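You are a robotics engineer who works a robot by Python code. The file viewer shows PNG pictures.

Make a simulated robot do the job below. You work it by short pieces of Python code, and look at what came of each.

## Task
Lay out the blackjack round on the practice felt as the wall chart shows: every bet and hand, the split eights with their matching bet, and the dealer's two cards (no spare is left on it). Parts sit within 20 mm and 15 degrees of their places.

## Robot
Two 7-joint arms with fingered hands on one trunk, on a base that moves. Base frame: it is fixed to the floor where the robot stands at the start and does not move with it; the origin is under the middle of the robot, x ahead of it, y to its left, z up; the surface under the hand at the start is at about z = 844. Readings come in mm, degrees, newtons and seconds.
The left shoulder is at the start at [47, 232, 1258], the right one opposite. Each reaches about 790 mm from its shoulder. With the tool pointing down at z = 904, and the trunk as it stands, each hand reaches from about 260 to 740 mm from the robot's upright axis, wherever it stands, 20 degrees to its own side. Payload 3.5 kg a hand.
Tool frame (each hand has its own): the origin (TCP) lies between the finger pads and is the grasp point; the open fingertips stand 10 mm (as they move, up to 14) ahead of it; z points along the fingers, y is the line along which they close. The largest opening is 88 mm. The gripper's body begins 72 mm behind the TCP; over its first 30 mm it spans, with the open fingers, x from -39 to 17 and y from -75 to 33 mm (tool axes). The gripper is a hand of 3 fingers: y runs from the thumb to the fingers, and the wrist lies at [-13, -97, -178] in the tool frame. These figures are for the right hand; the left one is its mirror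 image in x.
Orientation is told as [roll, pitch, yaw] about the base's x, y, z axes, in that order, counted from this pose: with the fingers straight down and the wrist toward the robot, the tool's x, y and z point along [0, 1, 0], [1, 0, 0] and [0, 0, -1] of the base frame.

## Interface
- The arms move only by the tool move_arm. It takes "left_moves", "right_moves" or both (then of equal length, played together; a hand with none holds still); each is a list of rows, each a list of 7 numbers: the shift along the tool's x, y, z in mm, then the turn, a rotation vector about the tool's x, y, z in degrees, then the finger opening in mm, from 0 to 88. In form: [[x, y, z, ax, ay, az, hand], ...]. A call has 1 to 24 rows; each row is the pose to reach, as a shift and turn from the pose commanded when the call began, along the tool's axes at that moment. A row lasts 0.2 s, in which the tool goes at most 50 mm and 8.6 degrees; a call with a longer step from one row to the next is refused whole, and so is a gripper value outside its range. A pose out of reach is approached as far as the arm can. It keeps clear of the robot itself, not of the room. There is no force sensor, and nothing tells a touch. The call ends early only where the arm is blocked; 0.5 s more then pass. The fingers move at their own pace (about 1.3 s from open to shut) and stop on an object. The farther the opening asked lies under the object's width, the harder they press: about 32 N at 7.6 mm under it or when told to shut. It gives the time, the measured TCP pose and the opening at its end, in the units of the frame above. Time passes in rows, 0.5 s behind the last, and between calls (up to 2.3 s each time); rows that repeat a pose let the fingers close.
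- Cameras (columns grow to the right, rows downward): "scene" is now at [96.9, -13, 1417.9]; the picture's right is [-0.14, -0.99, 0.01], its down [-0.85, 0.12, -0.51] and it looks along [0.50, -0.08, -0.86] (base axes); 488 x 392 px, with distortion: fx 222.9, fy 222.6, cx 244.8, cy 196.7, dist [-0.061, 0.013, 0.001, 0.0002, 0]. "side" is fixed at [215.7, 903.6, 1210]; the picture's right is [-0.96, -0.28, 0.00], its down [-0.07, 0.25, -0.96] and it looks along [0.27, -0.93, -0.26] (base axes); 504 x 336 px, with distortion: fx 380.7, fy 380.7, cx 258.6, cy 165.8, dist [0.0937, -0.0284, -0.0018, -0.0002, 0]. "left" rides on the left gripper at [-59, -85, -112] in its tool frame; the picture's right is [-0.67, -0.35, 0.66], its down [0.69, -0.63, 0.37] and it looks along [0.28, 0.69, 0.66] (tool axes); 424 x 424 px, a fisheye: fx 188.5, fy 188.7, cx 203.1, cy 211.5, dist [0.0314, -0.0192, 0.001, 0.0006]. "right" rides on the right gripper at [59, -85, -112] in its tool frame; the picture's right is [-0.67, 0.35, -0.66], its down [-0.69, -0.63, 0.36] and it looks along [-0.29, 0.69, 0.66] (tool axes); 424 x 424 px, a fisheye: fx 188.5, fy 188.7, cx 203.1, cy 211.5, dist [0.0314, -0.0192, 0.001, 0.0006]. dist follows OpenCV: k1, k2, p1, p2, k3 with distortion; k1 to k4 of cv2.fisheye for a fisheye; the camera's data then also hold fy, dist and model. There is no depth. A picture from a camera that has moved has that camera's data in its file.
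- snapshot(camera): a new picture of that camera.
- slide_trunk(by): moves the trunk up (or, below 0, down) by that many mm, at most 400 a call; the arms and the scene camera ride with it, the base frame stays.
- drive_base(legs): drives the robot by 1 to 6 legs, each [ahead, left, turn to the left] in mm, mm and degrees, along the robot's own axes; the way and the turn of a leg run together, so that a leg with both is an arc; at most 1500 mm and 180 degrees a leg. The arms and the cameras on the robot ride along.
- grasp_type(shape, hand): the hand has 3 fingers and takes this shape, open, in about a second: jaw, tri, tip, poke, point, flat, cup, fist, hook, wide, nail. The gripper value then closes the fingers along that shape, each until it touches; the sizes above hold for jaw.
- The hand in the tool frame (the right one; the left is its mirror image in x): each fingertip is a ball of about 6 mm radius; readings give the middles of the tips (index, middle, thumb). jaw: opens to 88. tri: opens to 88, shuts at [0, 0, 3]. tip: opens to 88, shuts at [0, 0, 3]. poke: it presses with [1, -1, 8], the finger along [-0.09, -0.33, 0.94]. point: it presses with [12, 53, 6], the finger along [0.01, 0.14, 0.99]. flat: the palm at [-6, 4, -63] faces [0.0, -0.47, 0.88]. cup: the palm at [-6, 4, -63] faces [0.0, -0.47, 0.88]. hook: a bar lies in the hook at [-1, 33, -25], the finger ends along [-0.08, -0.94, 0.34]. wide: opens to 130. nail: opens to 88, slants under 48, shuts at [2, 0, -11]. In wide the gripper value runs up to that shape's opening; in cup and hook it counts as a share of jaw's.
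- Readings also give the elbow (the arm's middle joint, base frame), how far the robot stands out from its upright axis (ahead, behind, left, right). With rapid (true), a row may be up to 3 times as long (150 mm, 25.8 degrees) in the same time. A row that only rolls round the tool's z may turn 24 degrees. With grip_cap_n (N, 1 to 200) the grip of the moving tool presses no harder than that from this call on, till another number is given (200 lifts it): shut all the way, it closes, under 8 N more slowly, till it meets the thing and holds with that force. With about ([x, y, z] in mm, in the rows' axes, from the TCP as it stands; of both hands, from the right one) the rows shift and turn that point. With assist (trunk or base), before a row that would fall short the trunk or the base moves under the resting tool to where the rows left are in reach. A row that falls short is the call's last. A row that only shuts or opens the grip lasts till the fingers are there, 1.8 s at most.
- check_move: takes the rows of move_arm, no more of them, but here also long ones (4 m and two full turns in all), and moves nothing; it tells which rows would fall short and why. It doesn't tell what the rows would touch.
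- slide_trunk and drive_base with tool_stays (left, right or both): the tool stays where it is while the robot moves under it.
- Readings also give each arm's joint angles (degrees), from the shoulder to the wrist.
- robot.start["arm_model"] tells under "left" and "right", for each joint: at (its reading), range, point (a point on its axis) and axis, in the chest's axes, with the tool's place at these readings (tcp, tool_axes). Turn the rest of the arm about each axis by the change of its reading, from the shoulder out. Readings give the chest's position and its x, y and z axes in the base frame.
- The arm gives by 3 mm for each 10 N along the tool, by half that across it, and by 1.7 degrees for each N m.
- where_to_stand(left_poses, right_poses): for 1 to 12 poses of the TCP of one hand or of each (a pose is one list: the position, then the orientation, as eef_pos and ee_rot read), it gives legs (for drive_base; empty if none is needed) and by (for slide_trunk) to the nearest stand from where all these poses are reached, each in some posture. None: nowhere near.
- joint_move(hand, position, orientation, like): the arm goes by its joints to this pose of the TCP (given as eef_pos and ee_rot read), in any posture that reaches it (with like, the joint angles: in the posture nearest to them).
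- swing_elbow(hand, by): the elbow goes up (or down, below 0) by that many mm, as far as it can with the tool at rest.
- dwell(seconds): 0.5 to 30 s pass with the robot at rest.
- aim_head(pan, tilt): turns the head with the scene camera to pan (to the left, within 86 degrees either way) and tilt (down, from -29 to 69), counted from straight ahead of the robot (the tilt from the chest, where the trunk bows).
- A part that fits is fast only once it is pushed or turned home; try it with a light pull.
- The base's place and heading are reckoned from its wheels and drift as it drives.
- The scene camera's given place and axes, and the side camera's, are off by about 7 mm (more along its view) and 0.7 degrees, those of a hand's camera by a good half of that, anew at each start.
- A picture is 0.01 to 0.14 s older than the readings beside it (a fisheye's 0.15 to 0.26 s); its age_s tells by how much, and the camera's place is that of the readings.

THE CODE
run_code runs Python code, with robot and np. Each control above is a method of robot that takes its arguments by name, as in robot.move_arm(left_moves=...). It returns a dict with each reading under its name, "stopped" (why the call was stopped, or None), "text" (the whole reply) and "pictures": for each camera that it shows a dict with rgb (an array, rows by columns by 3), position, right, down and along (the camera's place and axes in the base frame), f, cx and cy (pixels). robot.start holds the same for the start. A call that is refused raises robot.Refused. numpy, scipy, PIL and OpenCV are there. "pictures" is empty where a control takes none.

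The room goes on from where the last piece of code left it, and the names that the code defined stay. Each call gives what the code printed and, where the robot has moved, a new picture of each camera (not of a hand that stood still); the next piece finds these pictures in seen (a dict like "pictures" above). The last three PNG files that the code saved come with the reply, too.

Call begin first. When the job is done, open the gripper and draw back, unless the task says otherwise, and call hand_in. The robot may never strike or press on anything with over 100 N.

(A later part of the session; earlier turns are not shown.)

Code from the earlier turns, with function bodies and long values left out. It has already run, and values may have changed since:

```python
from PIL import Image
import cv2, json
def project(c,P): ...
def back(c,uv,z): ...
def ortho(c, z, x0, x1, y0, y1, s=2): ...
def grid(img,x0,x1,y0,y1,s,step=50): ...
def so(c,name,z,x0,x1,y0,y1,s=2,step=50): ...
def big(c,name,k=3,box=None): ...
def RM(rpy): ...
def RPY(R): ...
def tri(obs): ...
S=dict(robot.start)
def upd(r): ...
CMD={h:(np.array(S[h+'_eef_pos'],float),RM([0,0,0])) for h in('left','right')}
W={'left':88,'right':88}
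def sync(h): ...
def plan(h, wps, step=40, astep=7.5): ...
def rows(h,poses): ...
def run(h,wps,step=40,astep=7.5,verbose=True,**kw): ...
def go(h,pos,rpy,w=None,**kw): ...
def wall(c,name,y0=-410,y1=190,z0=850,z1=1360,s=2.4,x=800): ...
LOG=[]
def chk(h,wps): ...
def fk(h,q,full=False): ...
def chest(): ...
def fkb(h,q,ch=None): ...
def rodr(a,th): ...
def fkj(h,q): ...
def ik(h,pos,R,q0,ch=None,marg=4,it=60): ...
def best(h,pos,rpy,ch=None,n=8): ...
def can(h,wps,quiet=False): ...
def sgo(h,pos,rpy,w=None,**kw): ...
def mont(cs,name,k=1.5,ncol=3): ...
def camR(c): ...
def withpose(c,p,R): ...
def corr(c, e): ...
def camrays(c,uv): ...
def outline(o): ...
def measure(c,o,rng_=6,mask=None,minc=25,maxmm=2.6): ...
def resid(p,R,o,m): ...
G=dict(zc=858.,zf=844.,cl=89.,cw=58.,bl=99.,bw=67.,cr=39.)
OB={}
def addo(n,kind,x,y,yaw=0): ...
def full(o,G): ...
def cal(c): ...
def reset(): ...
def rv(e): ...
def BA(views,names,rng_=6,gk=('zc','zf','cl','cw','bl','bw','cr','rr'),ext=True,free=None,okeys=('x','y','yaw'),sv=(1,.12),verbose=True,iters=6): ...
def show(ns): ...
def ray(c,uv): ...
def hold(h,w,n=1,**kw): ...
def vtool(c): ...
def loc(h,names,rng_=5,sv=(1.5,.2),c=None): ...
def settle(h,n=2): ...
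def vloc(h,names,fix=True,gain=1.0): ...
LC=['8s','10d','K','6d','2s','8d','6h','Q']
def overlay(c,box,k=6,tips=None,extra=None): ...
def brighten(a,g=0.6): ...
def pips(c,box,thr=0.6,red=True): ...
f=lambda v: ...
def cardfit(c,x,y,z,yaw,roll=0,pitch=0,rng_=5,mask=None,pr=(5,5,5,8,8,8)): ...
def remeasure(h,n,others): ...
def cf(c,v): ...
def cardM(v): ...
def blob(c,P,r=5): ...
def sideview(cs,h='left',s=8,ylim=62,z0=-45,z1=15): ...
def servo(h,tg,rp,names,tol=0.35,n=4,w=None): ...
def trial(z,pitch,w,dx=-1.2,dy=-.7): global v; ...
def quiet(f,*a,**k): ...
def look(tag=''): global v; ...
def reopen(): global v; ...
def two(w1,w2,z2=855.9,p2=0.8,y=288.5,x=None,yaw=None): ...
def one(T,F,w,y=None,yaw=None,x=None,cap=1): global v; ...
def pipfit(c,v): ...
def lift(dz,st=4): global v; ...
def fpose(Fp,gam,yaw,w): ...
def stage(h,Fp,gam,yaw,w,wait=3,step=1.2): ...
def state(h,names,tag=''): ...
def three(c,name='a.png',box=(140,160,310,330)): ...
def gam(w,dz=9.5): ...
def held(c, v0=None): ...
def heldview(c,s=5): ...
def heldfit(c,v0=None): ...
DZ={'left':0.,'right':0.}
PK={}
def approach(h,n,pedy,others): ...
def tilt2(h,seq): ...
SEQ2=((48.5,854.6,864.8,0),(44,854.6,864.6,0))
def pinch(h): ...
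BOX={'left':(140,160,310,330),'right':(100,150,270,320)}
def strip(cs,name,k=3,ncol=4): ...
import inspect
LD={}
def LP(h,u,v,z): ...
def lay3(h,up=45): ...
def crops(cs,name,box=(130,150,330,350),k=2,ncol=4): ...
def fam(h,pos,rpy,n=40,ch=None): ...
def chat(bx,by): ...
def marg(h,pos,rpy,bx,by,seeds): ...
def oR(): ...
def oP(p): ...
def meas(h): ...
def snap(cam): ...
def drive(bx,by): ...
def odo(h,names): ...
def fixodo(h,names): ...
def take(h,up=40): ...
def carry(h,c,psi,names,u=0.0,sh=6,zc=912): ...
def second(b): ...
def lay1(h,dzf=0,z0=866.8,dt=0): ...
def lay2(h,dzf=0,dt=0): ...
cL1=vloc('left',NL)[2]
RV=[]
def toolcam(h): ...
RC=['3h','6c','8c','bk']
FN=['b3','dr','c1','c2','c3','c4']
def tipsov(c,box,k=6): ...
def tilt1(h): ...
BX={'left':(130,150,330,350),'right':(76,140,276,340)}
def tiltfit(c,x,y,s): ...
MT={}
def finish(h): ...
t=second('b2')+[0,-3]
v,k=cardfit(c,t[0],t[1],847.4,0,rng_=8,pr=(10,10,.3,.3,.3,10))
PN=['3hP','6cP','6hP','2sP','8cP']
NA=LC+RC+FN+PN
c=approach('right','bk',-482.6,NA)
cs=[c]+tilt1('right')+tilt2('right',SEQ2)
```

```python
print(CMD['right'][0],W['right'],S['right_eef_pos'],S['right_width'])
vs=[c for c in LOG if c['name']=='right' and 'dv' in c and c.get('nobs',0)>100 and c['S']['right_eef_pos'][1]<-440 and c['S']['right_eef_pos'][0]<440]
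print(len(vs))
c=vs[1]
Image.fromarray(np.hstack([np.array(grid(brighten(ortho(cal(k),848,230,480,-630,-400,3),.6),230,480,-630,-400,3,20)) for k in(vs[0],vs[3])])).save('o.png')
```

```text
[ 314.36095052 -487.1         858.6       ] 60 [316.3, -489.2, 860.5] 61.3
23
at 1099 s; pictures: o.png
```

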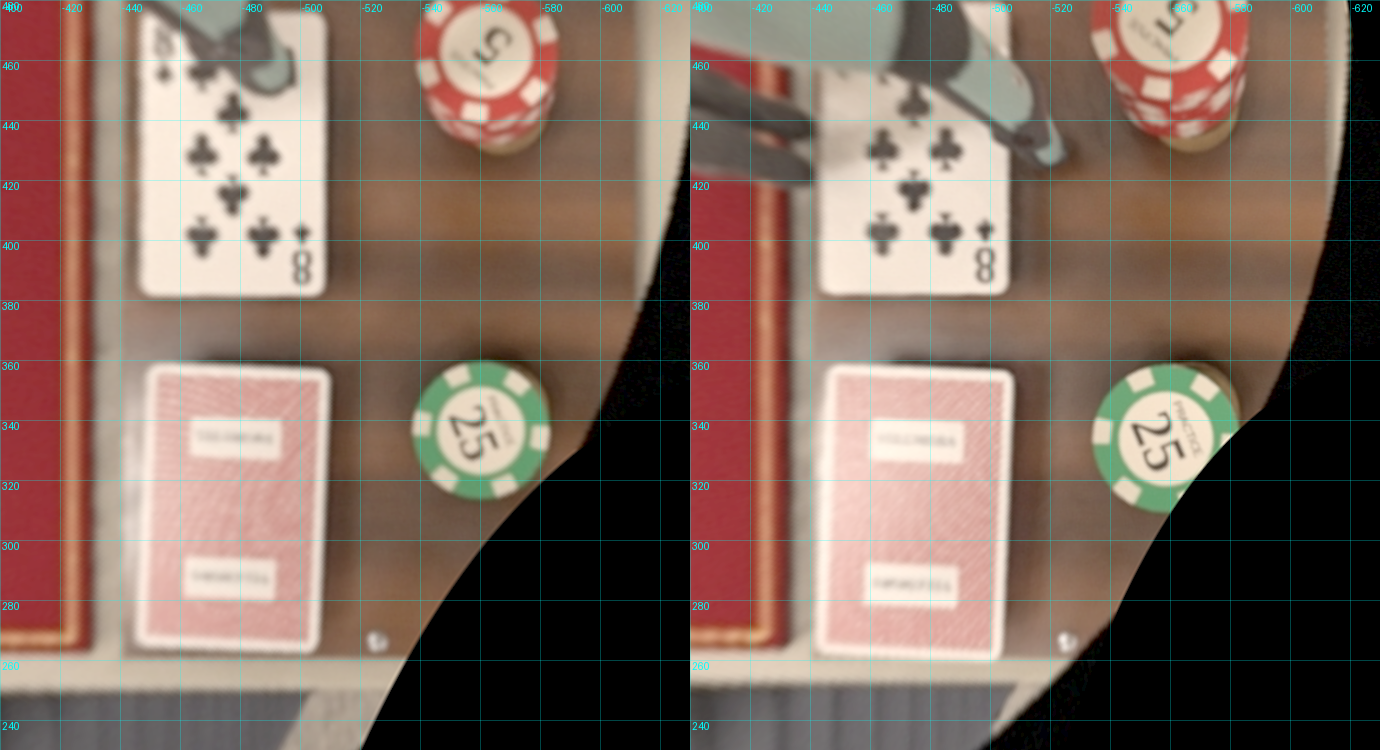

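```python
RK=('card','box','rect','frame')
def outline(o):
    if o['kind'] in RK:
        l,w=o['l']/2,o['w']/2; P=[];N=[]; nl,nw=o.get('n',(12,8))
        for s in(1,-1):
            for a in np.linspace(-l+7,l-7,nl): P.append((a,s*w));N.append((0,s))
            for a in np.linspace(-w+7,w-7,nw): P.append((s*l,a));N.append((s,0))
        a=np.radians(o['yaw']); M=np.array([[np.cos(a),-np.sin(a)],[np.sin(a),np.cos(a)]])
        return np.array(P)@M.T+[o['x'],o['y']],np.array(N,float)@M.T
    a=np.linspace(0,2*np.pi,32,endpoint=False); N=np.c_[np.cos(a),np.sin(a)]
    return N*o['r']+[o['x'],o['y']],N
def resid(p,R,o,m):
    D=m['d']@R.T; X=(p+D*((o['z']-p[2])/D[:,2])[:,None])[:,:2]
    if o['kind'] in RK:
        P,N=outline(o); return ((X-P[m['idx']])*N[m['idx']]).sum(1)*m['ppm']
    return (np.hypot(X[:,0]-o['x'],X[:,1]-o['y'])-o['r'])*m['ppm']
src=inspect.getsource(measure).replace("in('box','ring')","in('box','ring','frame')").replace("d=-gaussian_filter1d(I[i],sg,order=1)","d=-o.get('pol',1)*gaussian_filter1d(I[i],sg,order=1)")
MEASURE_SRC=src; exec(src)
OB['brdR']=dict(kind='rect',x=486.5,y=-526,yaw=0,l=451,w=171,z=848,pol=-1,n=(30,12))
OB['brdL']=dict(kind='rect',x=486,y=327.5,yaw=0,l=451,w=171,z=848,pol=-1,n=(30,12))
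OB['frm']=dict(kind='frame',x=487.5,y=-98,yaw=0,l=440,w=652,z=846.3,n=(24,36))
for n in('p6c','p8c'): OB[n]['kind']='rect'
def pick_views(h,f): return [c for c in LOG if c['name']==h and 'dv' in c and f(c)]
v1=RV+pick_views('right',lambda c:c.get('nobs',0)>100 and c['S']['right_eef_pos'][2]>880)[:8]
for c in v1: c['dv0']=c['dv'].copy()
def BAfix(views,names,free,okeys,rs=(5,3,2)):
    # fit objects only, views stay as located
    from scipy.optimize import least_squares
    for n in free:
        for r_ in rs:
            obs=[(cal(c),measure(cal(c),full(OB[n],G),r_)) for c in views]; obs=[(k,m) for k,m in obs if m is not None]
            ks=okeys[n] if isinstance(okeys,dict) else okeys; x0=np.array([full(OB[n],G)[k] for k in ks],float)
            def f(x):
                o=full(OB[n],G); o.update(zip(ks,x)); return np.concatenate([resid(k['position'],camR(k),o,m) for k,m in obs]+[(x-x0)*.05])
            s=least_squares(f,x0,loss='cauchy',f_scale=.4); OB[n].update(zip(ks,map(float,s.x)))
        print(n,{k:round(OB[n][k],2) for k in ks},'n',len(s.fun),'med',round(np.median(np.abs(s.fun)),2),'views',len(obs))
BAfix(v1,None,['brdR','frm'],('x','y','yaw','l','w','z'))
```

```text
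brdR {'x': 487.97, 'y': -526.85, 'yaw': -0.13, 'l': 459.1, 'w': 174.05, 'z': 846.0} n 374 med 0.25 views 14
frm {'x': 487.58, 'y': -96.97, 'yaw': -0.05, 'l': 448.21, 'w': 651.49, 'z': 846.49} n 172 med 0.07 views 14
at 1099 s; pictures: none, as the robot has not moved
```

```python
def guess(pts):
    A=np.zeros((3,3));b=np.zeros(3)
    for c,uv in pts:
        k=cal(c); d=camR(k)@camrays(k,np.array([uv],float))[0]; d/=np.linalg.norm(d); M=np.eye(3)-np.outer(d,d); A+=M;b+=M@k['position']
    return np.linalg.solve(A,b)
g=guess([(RV[0],(65,272)),(RV[1],(469-424,305)),(RV[2],(877-848,248))]); r=guess([(RV[0],(155,242)),(RV[1],(587-424,316)),(RV[2],(987-848,340)),(RV[3],(1291-1272,245))]); w_=guess([(RV[1],(656-424,310)),(RV[2],(1063-848,371)),(RV[3],(1398-1272,332))])
print(g,r,w_)
for n,p in(('Lg',g),('Lr',r),('Lw',w_)): OB[n]=dict(kind='lab',x=p[0],y=p[1],z=p[2],r=12.5,yaw=0)
OB['Lw']['r']=19.5
v2=RV+pick_views('right',lambda c:c.get('nobs',0)>55 and c['S']['right_eef_pos'][1]<-440 and c['S']['time_s']<1060)[::4]
BAfix(v2,None,['Lg','Lr','Lw'],('x','y','z','r'),rs=(3,2,2))
def overlay(c,names,k=2.2):
    im=cv2.resize(brighten(c['rgb'],.7),None,fx=k,fy=k,interpolation=cv2.INTER_CUBIC).copy(); kc=cal(c)
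    for n in names:
        o=full(OB[n],G); P,N=outline(o)
        for u in project(kc,np.c_[P,np.full(len(P),o['z'])]):
            if np.all(np.abs(u)<2000): cv2.circle(im,tuple(((u+.5)*k).astype(int).tolist()),1,(0,255,255),-1)
    return im
NX=['brdR','frm','Lg','Lr','Lw']
p,R,c=vloc('right',NX+['p8c','p6c'],fix=False)
Image.fromarray(np.hstack([overlay(RV[2],NX),overlay(c,NX+['p8c','p6c'])])).save('m.png')
```

```text
[ 342.03523097 -561.3997429   867.87735681] [ 446.94046439 -563.69638295  873.17356944] [ 549.17900226 -562.15664145  865.15307299]
Lg {'x': 341.59, 'y': -561.59, 'z': 869.85, 'r': 12.59} n 269 med 0.23 views 12
Lr {'x': 447.38, 'y': -563.29, 'z': 877.24, 'r': 12.48} n 503 med 0.24 views 19
Lw {'x': 548.17, 'y': -562.84, 'z': 868.96, 'r': 19.95} n 401 med 0.3 views 20
  vis [ 313.4 -489.2  861.3] [ 0.16 -1.52 90.28] d [-0.9 -2.1  2.7] [-0.3  0.2  0.3] n 165 read [316.3, -489.2, 860.5] w 61.3
at 1099 s; pictures: scene, side, m.png
```

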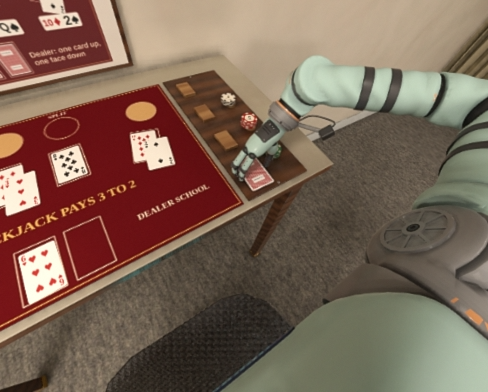

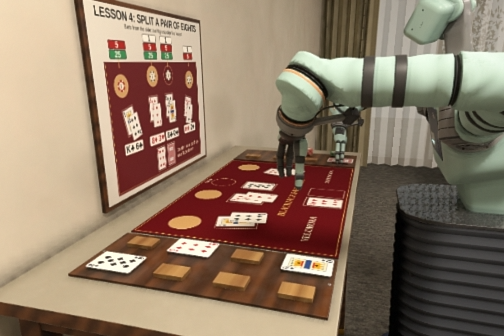

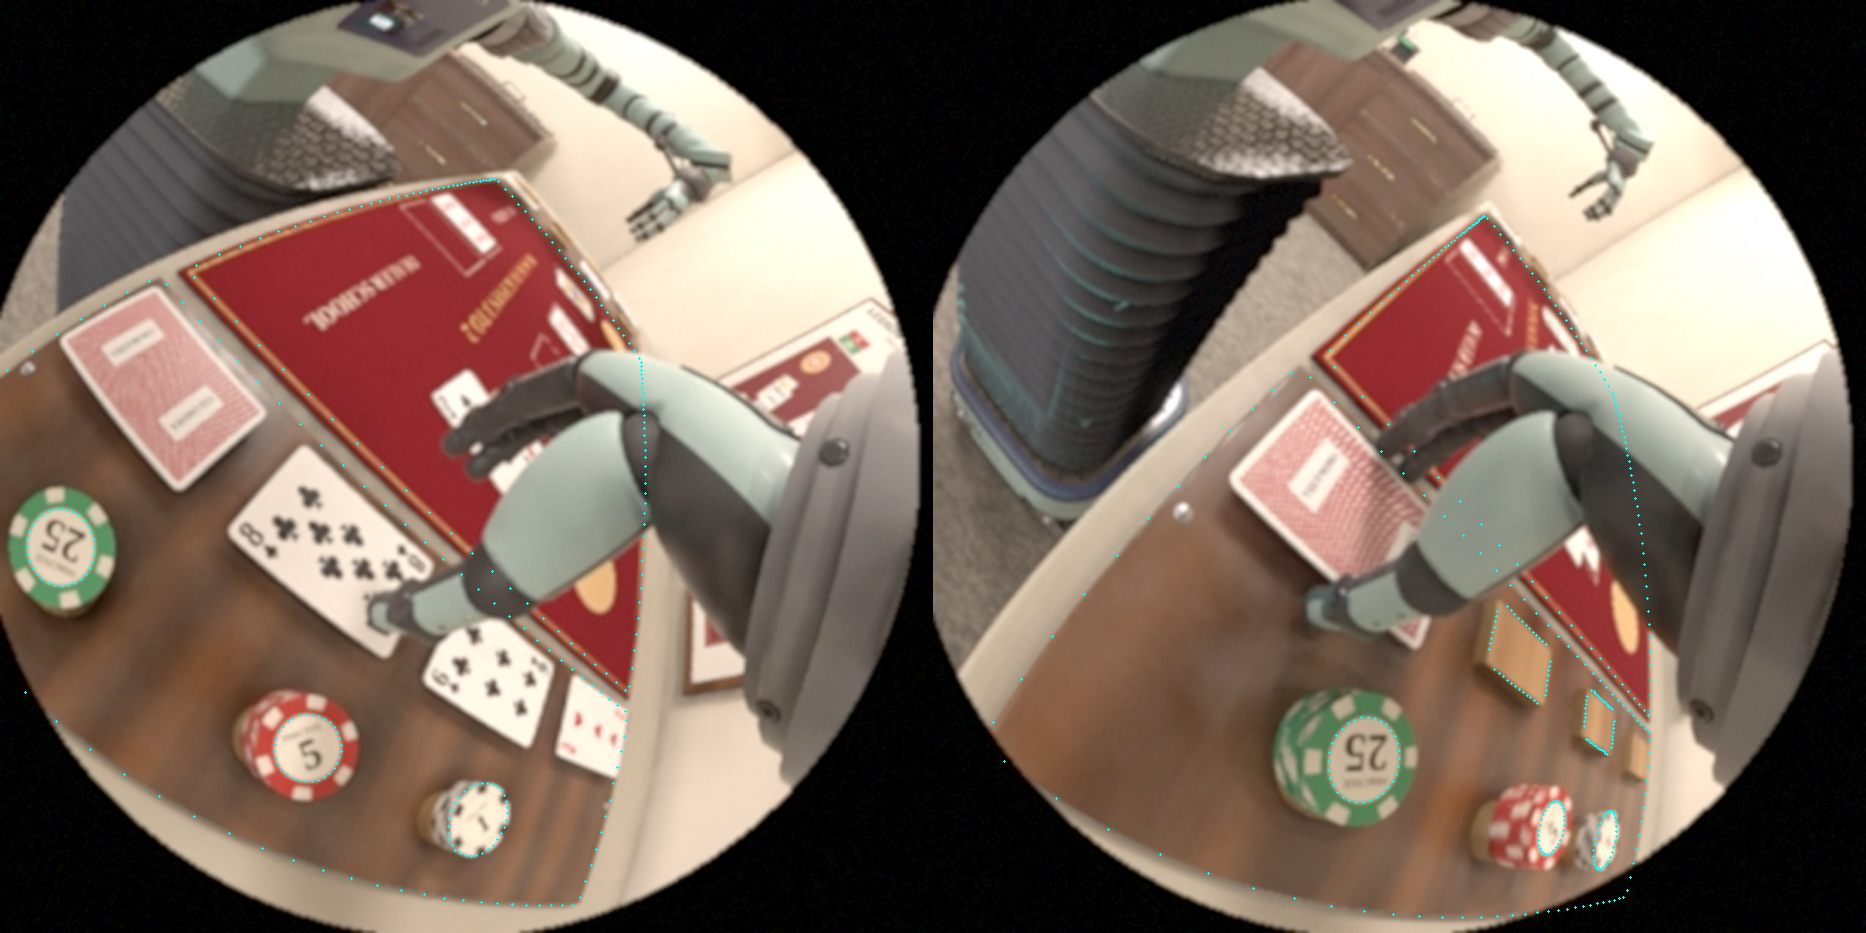

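```python
OB['frm'].update(x=487.5,l=440,z=846.3); BAfix(v1+[cL1],None,['frm'],('x','y','yaw','l','w'),rs=(2,1.5))
OB['p8c'].update(z=857); 
for ns in(['frm','Lg','Lr','Lw','p8c','p6c'],['frm','Lg','Lr','Lw','brdR'],['frm','Lg']):
    c=snap('right'); p,R,c=loc('right',ns,c=c); print(ns,np.round(p,1),np.round(RPY(R),2),c['nobs'],np.round(cardfit(c,314,-487,857.4,0,rng_=4,pr=(5,5,5,3,3,5),mask=MT['right'])[0],1))
```

```text
frm {'x': 486.29, 'y': -96.91, 'yaw': -0.06, 'l': 440.59, 'w': 651.46} n 201 med 0.08 views 16
['frm', 'Lg', 'Lr', 'Lw', 'p8c', 'p6c'] [ 314.6 -488.8  860.3] [-0.19 -1.77 90.16] 147 [ 314.2 -486.3  858.2    0.     0.4   -1.7]
['frm', 'Lg', 'Lr', 'Lw', 'brdR'] [ 314.1 -488.9  860.8] [-0.   -1.5  90.02] 105 [ 313.7 -486.1  858.3    0.     0.5   -1.9]
['frm', 'Lg'] [ 314.6 -488.9  860.2] [-0.03 -1.6  90.09] 46 [ 314.1 -486.3  858.    -0.1    0.6   -1.7]
at 1099 s; pictures: none, as the robot has not moved
```

```python
names=['frm','Lg','Lr','Lw','p8c','p6c']; h='right'
vloc(h,names); DZ['right']=0.6
p,R,c=servo(h,[314.4,-487.1,858.4+DZ[h]],[0,-1.8,90],names,tol=.3)
PK[h]=dict(x=314.4,yf=-487.1+34.3,names=names,Y0=90,n='bk')
cs=[c]+tilt1('right')+tilt2('right',SEQ2); crops(cs,'m.png',BX['right'],ncol=3); tiltfit(cs[-1],314,-480,1)
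```

```text
vis [ 314.6 -488.8  860.3] [-0.2  -1.77 90.16] d [ 0.3 -1.7  1.7] [-0.  -0.2  0.2] n 147 read [316.3, -489.2, 860.5] w 61.3
  vis [ 314.  -487.4  859. ] [-0.18 -1.76 90.16] d [-0.4 -0.3 -0. ] [-0.  -0.2  0.2] n 145 read [315.0, -489.4, 858.4] w 61.3
 w 57.4 rpy [ 0.1 -2.7 89.8] finger [ 313.9 -451.5  856.8] thumb [ 313.7 -520.8  853.5] n 143
 w 52.0 rpy [ 0.2 -2.7 89.8] finger [ 315.1 -452.   856.9] thumb [ 314.9 -515.9  853.8] n 147
 w 48.4 rpy [-0.  -1.3 89.8] finger [ 314.8 -452.3  856.3] thumb [ 314.6 -512.7  855. ] n 149
 w 48.3 rpy [ 0.1  9.6 90.1] finger [ 314.8 -452.6  856.3] thumb [ 314.9 -512.1  866.3] n 159
 w 45.0 rpy [ 0.  10.3 90. ] finger [ 314.8 -452.   855.2] thumb [ 314.8 -508.1  865.4] n 159
card [ 314.9 -475.9  862.7  -28.7   -1.6   -3.2] 17 low [ 316.7 -450.7  848.8] high [ 313.1 -501.1  876.5]
at 1111 s; pictures: scene, right, side, m.png
```

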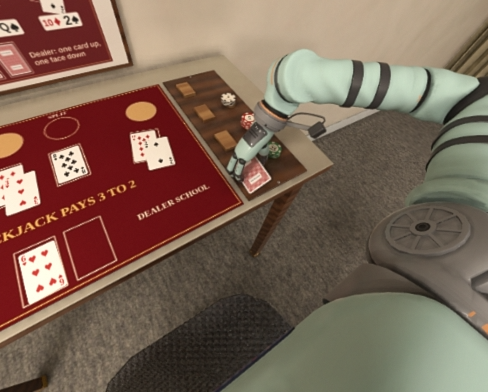

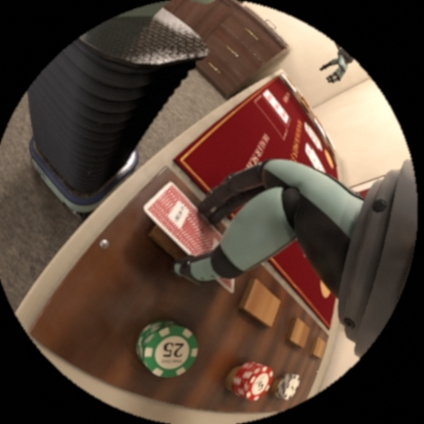

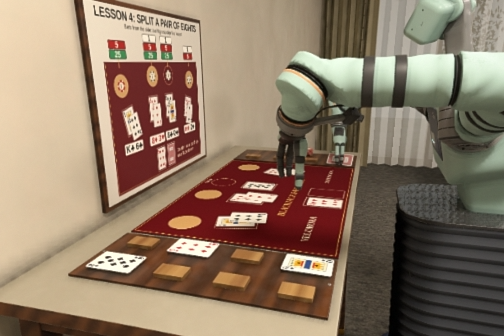

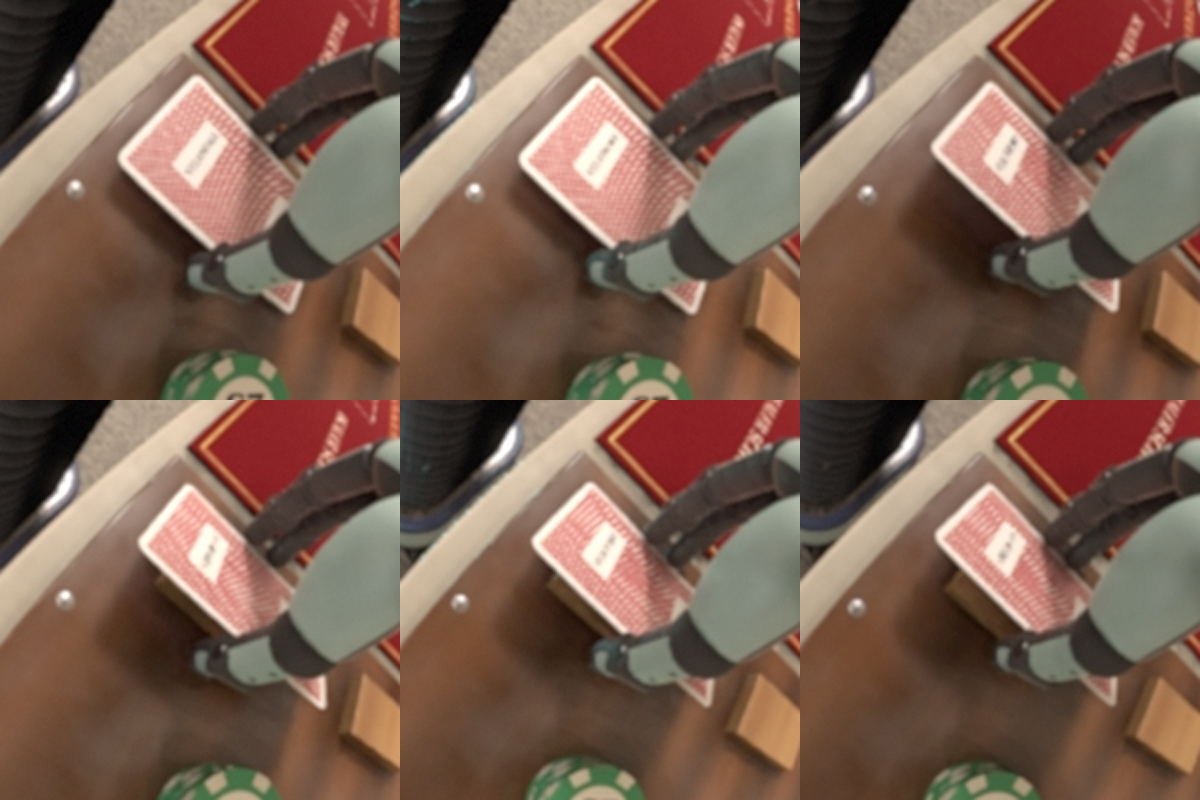

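```python
c=finish('right'); RC.remove('bk'); DZ['right']=0.2; NA=LC+FN+PN+['frm','Lg','Lr','Lw','p8c','p6c']
```

```text
w 39.0 rpy [ 0.  10.3 90. ] finger [ 314.7 -453.2  855.9] thumb [ 314.7 -503.3  865. ] n 159
 w 34.7 rpy [ 0.3 11.5 90.1] finger [ 314.6 -453.1  855.4] thumb [ 314.6 -498.8  864.7] n 159
 w 30.3 rpy [ 0.  12.4 90. ] finger [ 314.8 -454.   856.1] thumb [ 314.8 -495.3  865.2] n 160
 w 26.3 rpy [-0.  13.1 90. ] finger [ 315.2 -453.7  856.8] thumb [ 315.2 -491.   865.4] n 160
 w 22.2 rpy [ 0.3 14.3 90.1] finger [ 314.1 -454.4  856.1] thumb [ 314.2 -487.5  864.6] n 161
 w 17.7 rpy [-0.1 14.6 90. ] finger [ 314.1 -454.5  856.9] thumb [ 314.2 -483.3  864.4] n 163
 w 15.2 rpy [ 0.2 11.6 90.1] finger [ 314.1 -453.5  859. ] thumb [ 314.1 -480.2  864.5] n 161
 w 10.4 rpy [-0.2  6.3 90.1] finger [ 314.7 -455.3  863.1] thumb [ 314.8 -477.6  865.5] n 155
 w 7.0 rpy [ 0.   0.  90.1] finger [ 314.2 -454.8  866.3] thumb [ 314.3 -473.8  866.3] n 144
 w 0.0 rpy [-0.   0.1 90.1] finger [ 314.  -455.3  866.4] thumb [ 314.1 -467.3  866.4] n 141
[[7.5, 5.1, 3.8], [-6.3, 4.5, 3.7], [0.0, -5.1, 3.4]]
depth 20.790223229657045
 w 0.0 rpy [-0.1  0.1 90.2] finger [ 314.1 -455.   916.3] thumb [ 314.2 -467.   916.3] n 163
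at 1133 s; pictures: scene, right, side, m.png, h.png
```

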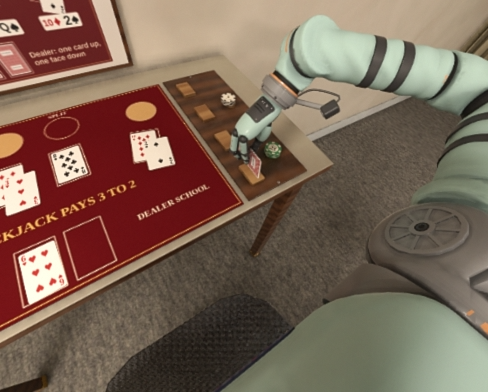

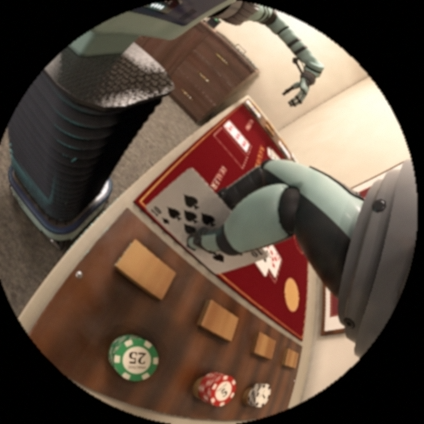

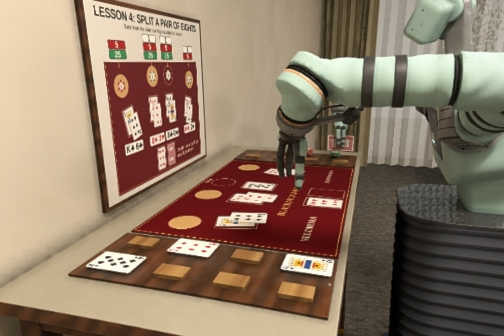

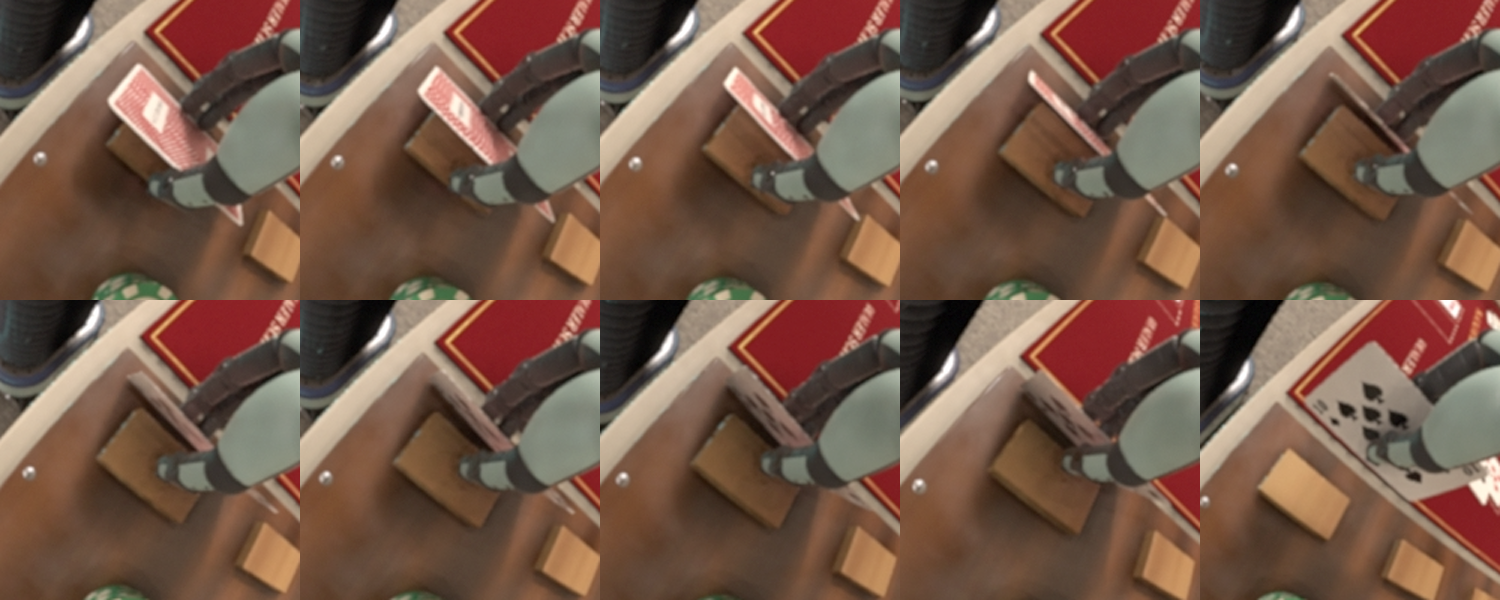

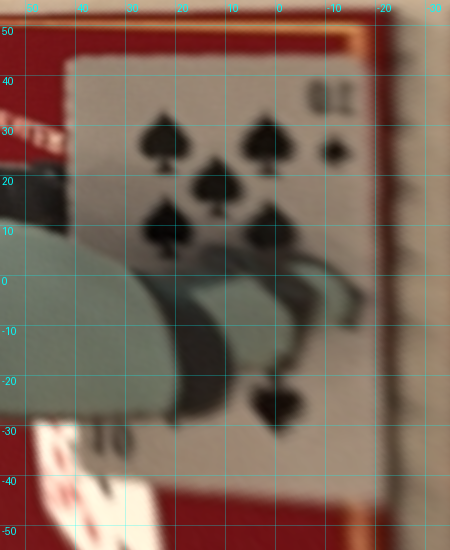

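```python
sgo('right',[375,-320,925],[0,-3,90],0,step=25,verbose=False)
c=carry('right',(324.3,-139.2),0,NA,u=-0.5,sh=6)
cs=[c]+lay1('right',0,866.8); crops(cs,'m.png',BX['right'],k=1.8,ncol=5); three(cs[-1],'a.png',BOX['right'])
```

```text
q [72.7, 65.3, -48.0, 115.3, 127.1, -75.7, -7.9] elbow [237.1, -666.9, 1050.0]
elbow [313.8, -518.3, 1029.9] [85.6, 34.7, -61.1, 111.9, 99.3, -67.7, 20.6]
  vis [ 323.  -118.7  880.1] [ -0.17 -11.76  89.78] d [-0.8 -0.2 -0.1] [-0.2 -0.2 -0.3] n 118 read [325.2, -120.0, 880.8] w 0.0
elbow [299.7, -535.3, 993.4]
down [ 325.1 -118.5  866.9]
 w 10.6 rpy [  0.2 -12.2  90. ] finger [ 323.6 -112.1  865. ] thumb [ 323.6 -134.2  860.2] n 100
 w 16.4 rpy [ 0.1 -6.3 90. ] finger [ 323.6 -112.2  858.9] thumb [ 323.6 -140.4  855.8] n 113
 w 22.2 rpy [ 0.  -0.4 90. ] finger [ 323.6 -112.1  855.1] thumb [ 323.6 -146.3  854.8] n 119
at 1147 s; pictures: scene, right, side, m.png, a.png
```

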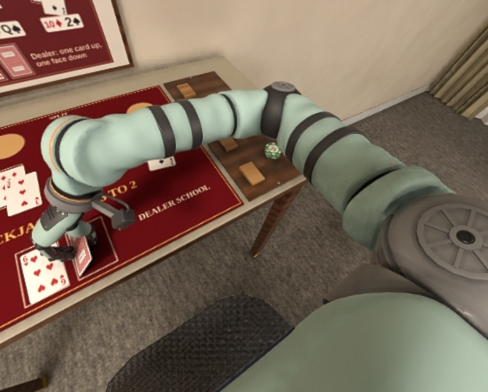

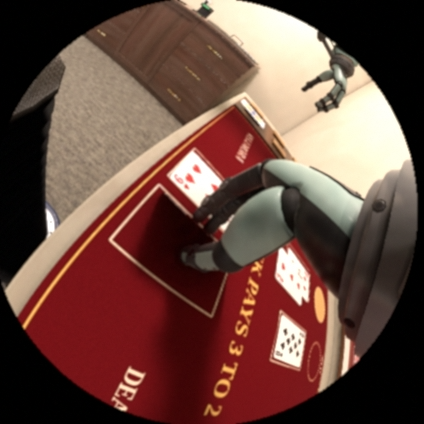

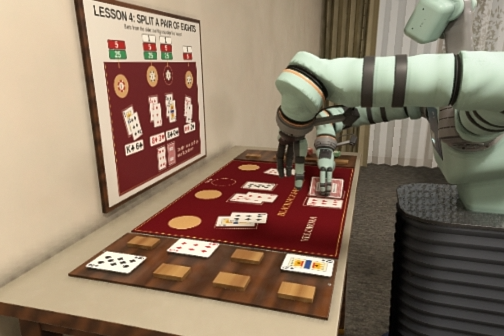

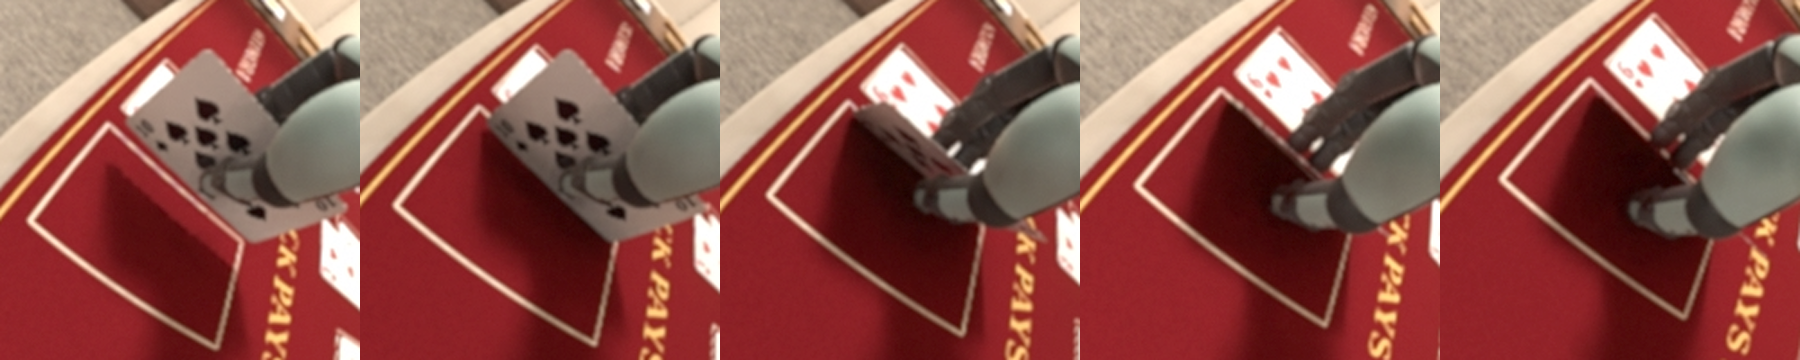

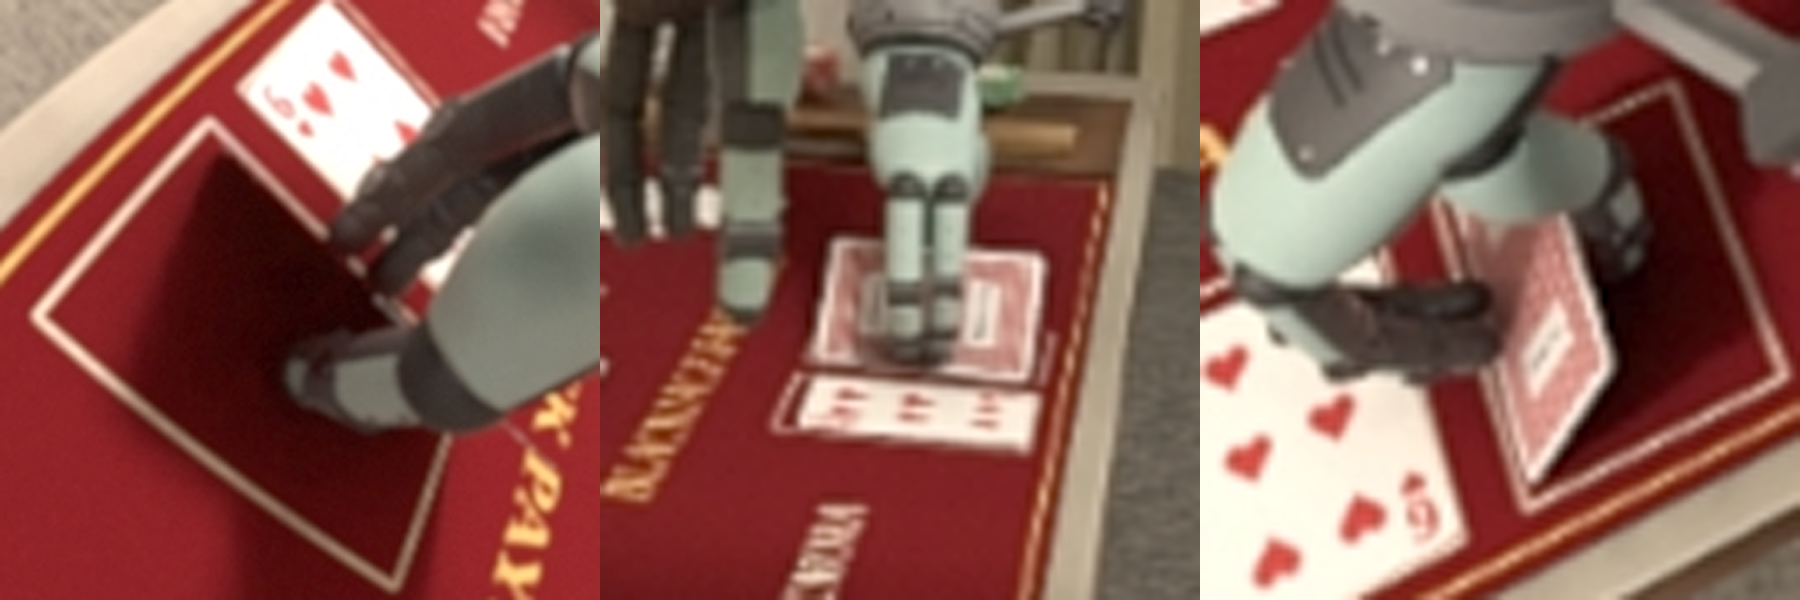

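```python
cs=lay2('right',-0.5); c=lay3('right'); crops(cs+[c],'m.png',BX['right'],k=1.5,ncol=4); print(S['right_elbow'])
Image.fromarray(np.array(grid(ortho(cal(c),847,250,400,-200,-10,4),250,400,-200,-10,4,20))).save('o.png')
```

```text
w 29.8 rpy [ 0.3 -0.1 90. ] finger [ 323.3 -111.9  851.6] thumb [ 323.3 -153.7  851.5] n 112
 w 38.5 rpy [ 0.4 -0.1 90. ] finger [ 323.5 -111.2  851.4] thumb [ 323.5 -161.7  851.3] n 105
 w 44.6 rpy [ 0.4 -0.1 90.1] finger [ 323.4 -112.1  851.7] thumb [ 323.5 -168.7  851.7] n 103
 w 51.3 rpy [ 0.4  0.1 90.1] finger [ 323.3 -112.   852.4] thumb [ 323.4 -175.3  852.5] n 104
 w 56.0 rpy [ 0.3  0.  90. ] finger [ 323.8 -113.1  852.3] thumb [ 323.8 -181.1  852.3] n 99
 w 65.0 rpy [ 0.5  0.  90. ] finger [ 322.7 -112.   851.9] thumb [ 322.8 -189.   851.9] n 97
[313.9, -531.3, 1046.8]
at 1159 s; pictures: scene, right, side, m.png, o.png
```

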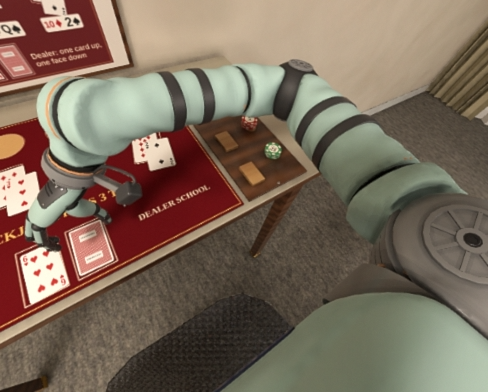

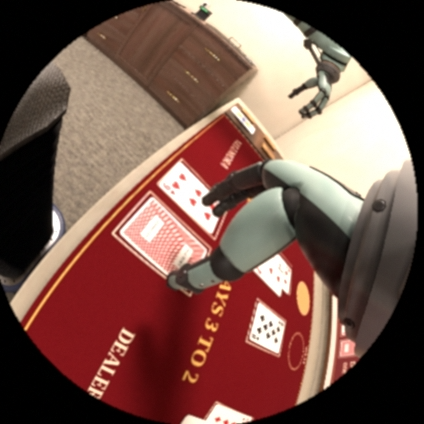

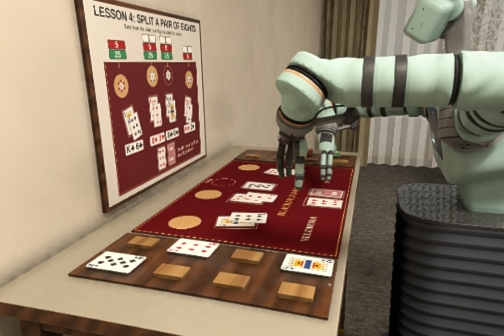

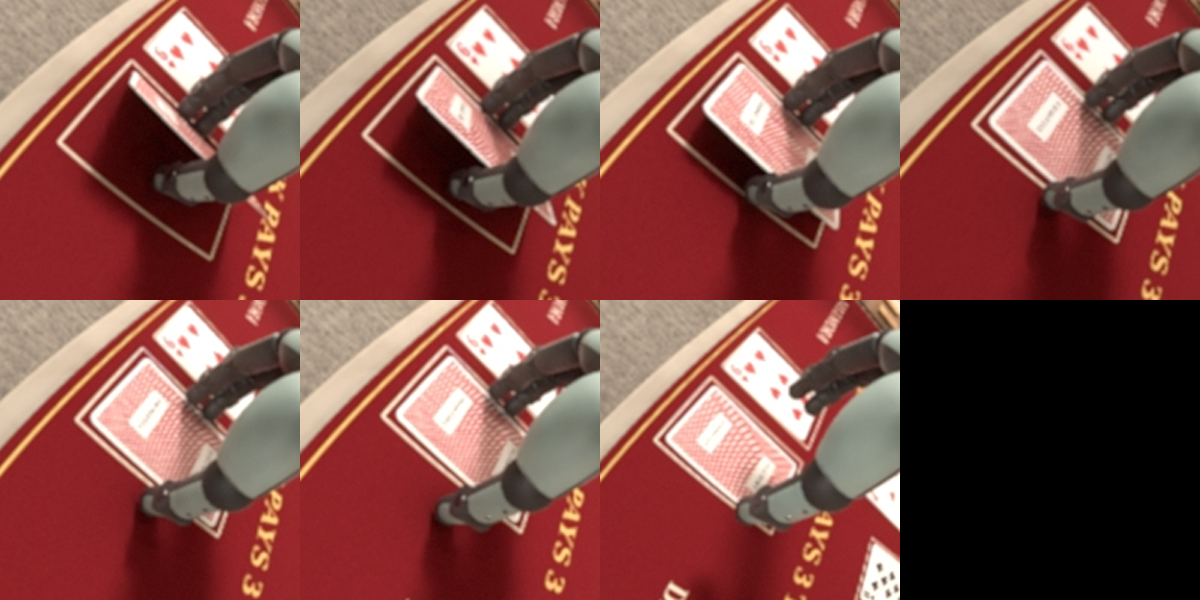

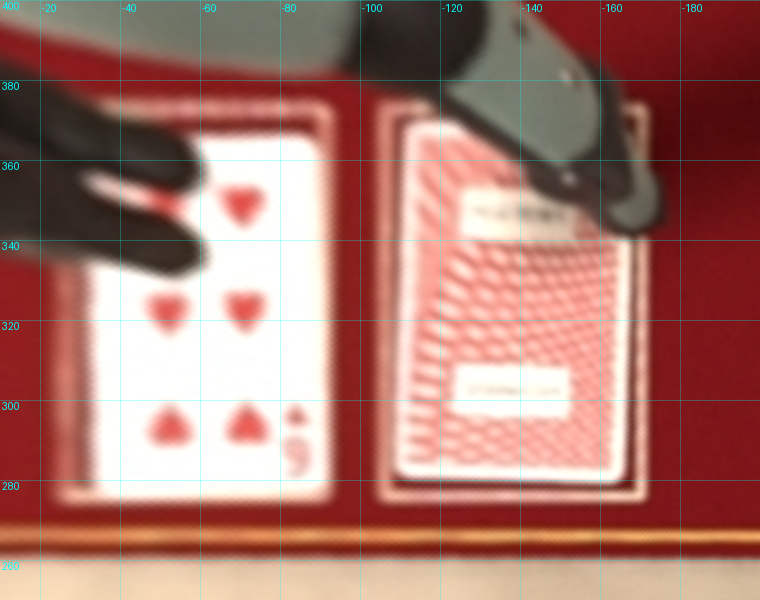

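```python
sgo('right',[380,-330,950],[0,0,90],64,step=30,verbose=False)
sgo('right',[400,-620,1000],[0,0,60],64,step=35,verbose=False)
drive(-72,-60); NA=LC+FN+PN+['frm']
print(S['left_eef_pos'],S['left_joint angles'])
sgo('left',[380,270,950],[0,0,-80],64,step=30,verbose=False); fixodo('left',NA)
sgo('left',[310,288,912],[0,-1.8,-90],64,step=25,verbose=False); p,R,c=vloc('left',NA)
OB['p2s']=dict(kind='rect',x=424.3,y=370.5,yaw=0,l=56,w=34.5,z=857); OB['p6h']=dict(OB['p2s'],x=312.8); OB['p8d']=dict(OB['p2s'],y=283.5); OB['pK']=dict(OB['p2s'],x=535.8)
Image.fromarray(overlay(c,NA+['p2s','p6h','p8d','pK','brdL'])).save('m.png')
```

```text
q [79.3, 67.5, -50.7, 113.7, 132.2, -79.1, -6.6] elbow [236.7, -667.5, 1078.0]
   q [57.1, 104.8, -39.2, 94.6, 157.9, -81.4, -30.9] elbow [75.7, -740.6, 1157.9]
base [-71.0, -65.4, 0.2] None t 1164.7
[350.3, 397.0, 1000.6] [99.6, 117.0, -88.1, 96.8, 164.5, -84.4, -41.0]
   q [96.1, 101.3, -86.2, 105.0, 159.4, -74.6, -47.2] elbow [104.9, 450.0, 1168.6]
odo: vis-read [ 0.9 -1.1 -2.3] [ 0.03 -0.35  0.15] n 120
  vis [381.5 266.8 949.4] [  0.11   0.06 -80.  ] d [ 0.2  0.2 -2.1] [-0.  -0.2 -0.1] n 119 read [383.5, 266.4, 951.5] w 63.7
ODO [-0.30716948  0.52478881  0.29238009]
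   q [88.8, 110.8, -88.2, 113.7, 163.9, -75.1, -64.8] elbow [54.5, 458.5, 1170.6]
  vis [311.  288.7 913.3] [  0.38  -1.81 -89.93] d [1.  0.7 1.3] [-0.  -0.4  0.1] n 84 read [314.4, 288.5, 913.9] w 63.7
at 1170 s; pictures: scene, right, left, side, m.png
```

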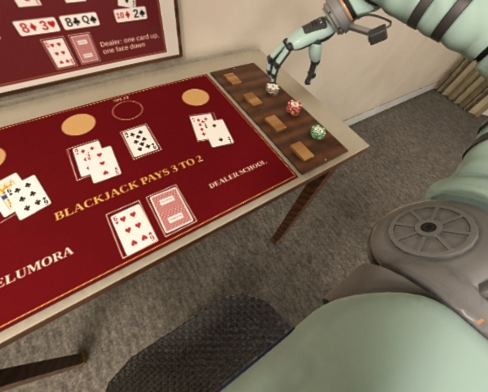

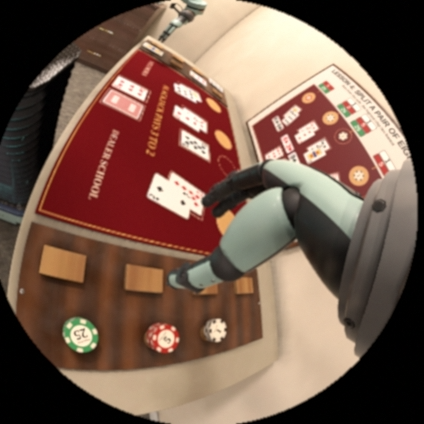

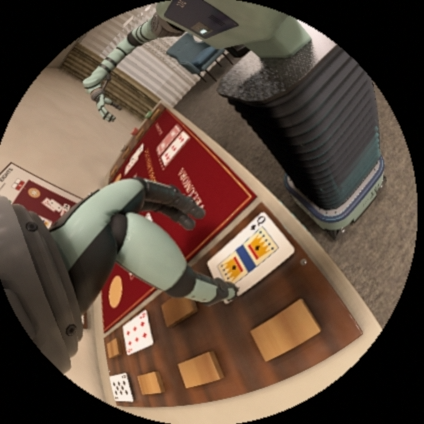

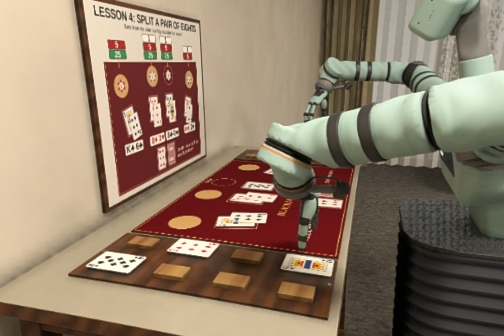

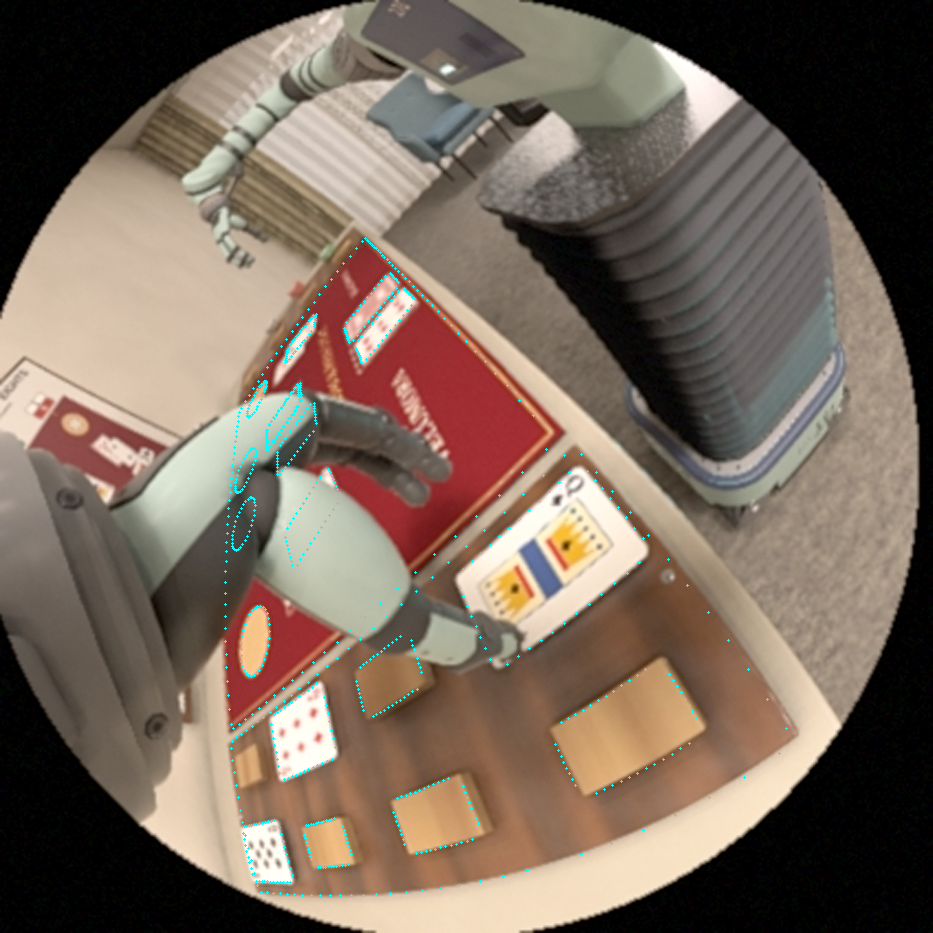

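```python
upd(robot.swing_elbow(hand='left',by=-90.)); print(S['left_joint angles'],S['left_elbow'])
NQ=NA+['p2s','p6h','pK']
go('left',[306.5,287.7,885],[0,-1.8,-90],64,step=10,verbose=False); settle('left')
for ns in(NA,[n for n in NQ if n!='Q'],['Q','frm']):
    c=snap('left'); p,R,c=loc('left',ns,c=c); print(np.round(p,1),np.round(RPY(R),2),c['nobs'],np.round(cardfit(c,307.5,287.7,857.4,0,rng_=4,pr=(5,5,5,3,3,5))[0],1))
print(S['left_joint angles'],S['left_elbow'])
```

```text
[88.7, 110.7, -88.2, 113.5, 163.9, -75.3, -64.7] [58.2, 458.7, 1173.0]
[304.9 288.  883.7] [ -0.18  -1.63 -89.83] 76 [307.8 287.3 857.    0.4   0.1   0.3]
[306.1 288.7 884.5] [ -0.4   -1.69 -90.  ] 160 [308.9 287.9 857.6   0.1   0.3   0. ]
[304.6 289.  884.8] [ -0.6   -1.47 -89.53] 33 [307.5 288.  857.3   0.1   0.6   0.5]
[85.4, 109.5, -90.0, 114.4, 161.3, -70.2, -68.8] [63.9, 458.5, 1166.4]
at 1172 s; pictures: scene, left, side
```

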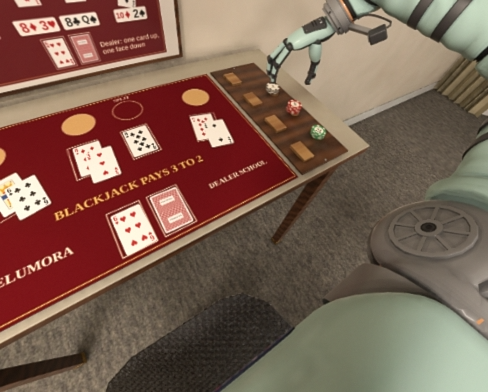

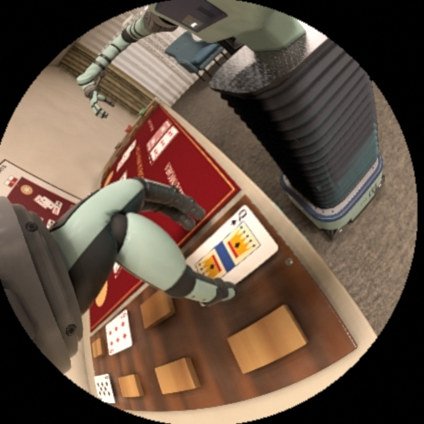

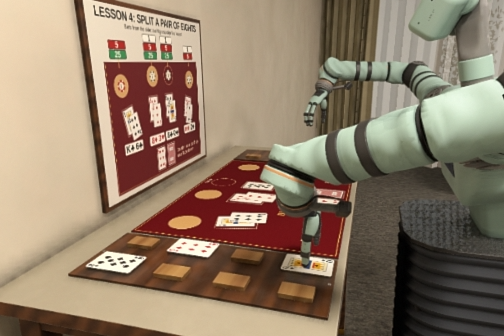

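```python
c=approach('left','Q',283.5,NQ); print(S['left_joint angles']); cs=[c]+tilt1('left')+tilt2('left',SEQ2); crops(cs,'m.png',BX['left'],ncol=3)
```

```text
straddle [306.7 288.1 858.2] [ -0.1  -2.  -90. ] elbow [69.1, 459.5, 1160.1]
[81.8, 107.3, -90.9, 113.7, 159.8, -65.4, -73.5]
 w 55.7 rpy [  0.4  -2.3 -90.1] finger [306.1 253.5 856.3] thumb [306.2 321.2 853.5] n 139
 w 60.1 rpy [  0.2  -2.7 -90. ] finger [307.1 249.8 857.2] thumb [307.2 321.8 853.8] n 144
cap 1 w 60.1 rpy [  0.2  -2.7 -90.1] finger [307.1 249.8 857.2] thumb [307.2 321.9 853.8] n 144
cap 2 w 49.6 rpy [  0.2  -2.7 -90.1] finger [307.1 255.1 856.7] thumb [307.2 316.6 853.7] n 143
 w 48.4 rpy [  0.   -1.1 -90. ] finger [307.4 253.9 855.4] thumb [307.4 314.3 854.2] n 146
 w 48.4 rpy [  0.1   9.5 -90.2] finger [306.7 254.7 854.7] thumb [306.9 314.2 864.7] n 160
 w 44.3 rpy [ -0.1  10.1 -90.2] finger [306.9 254.4 855.1] thumb [307.1 309.8 865. ] n 159
at 1192 s; pictures: scene, left, side, m.png
```

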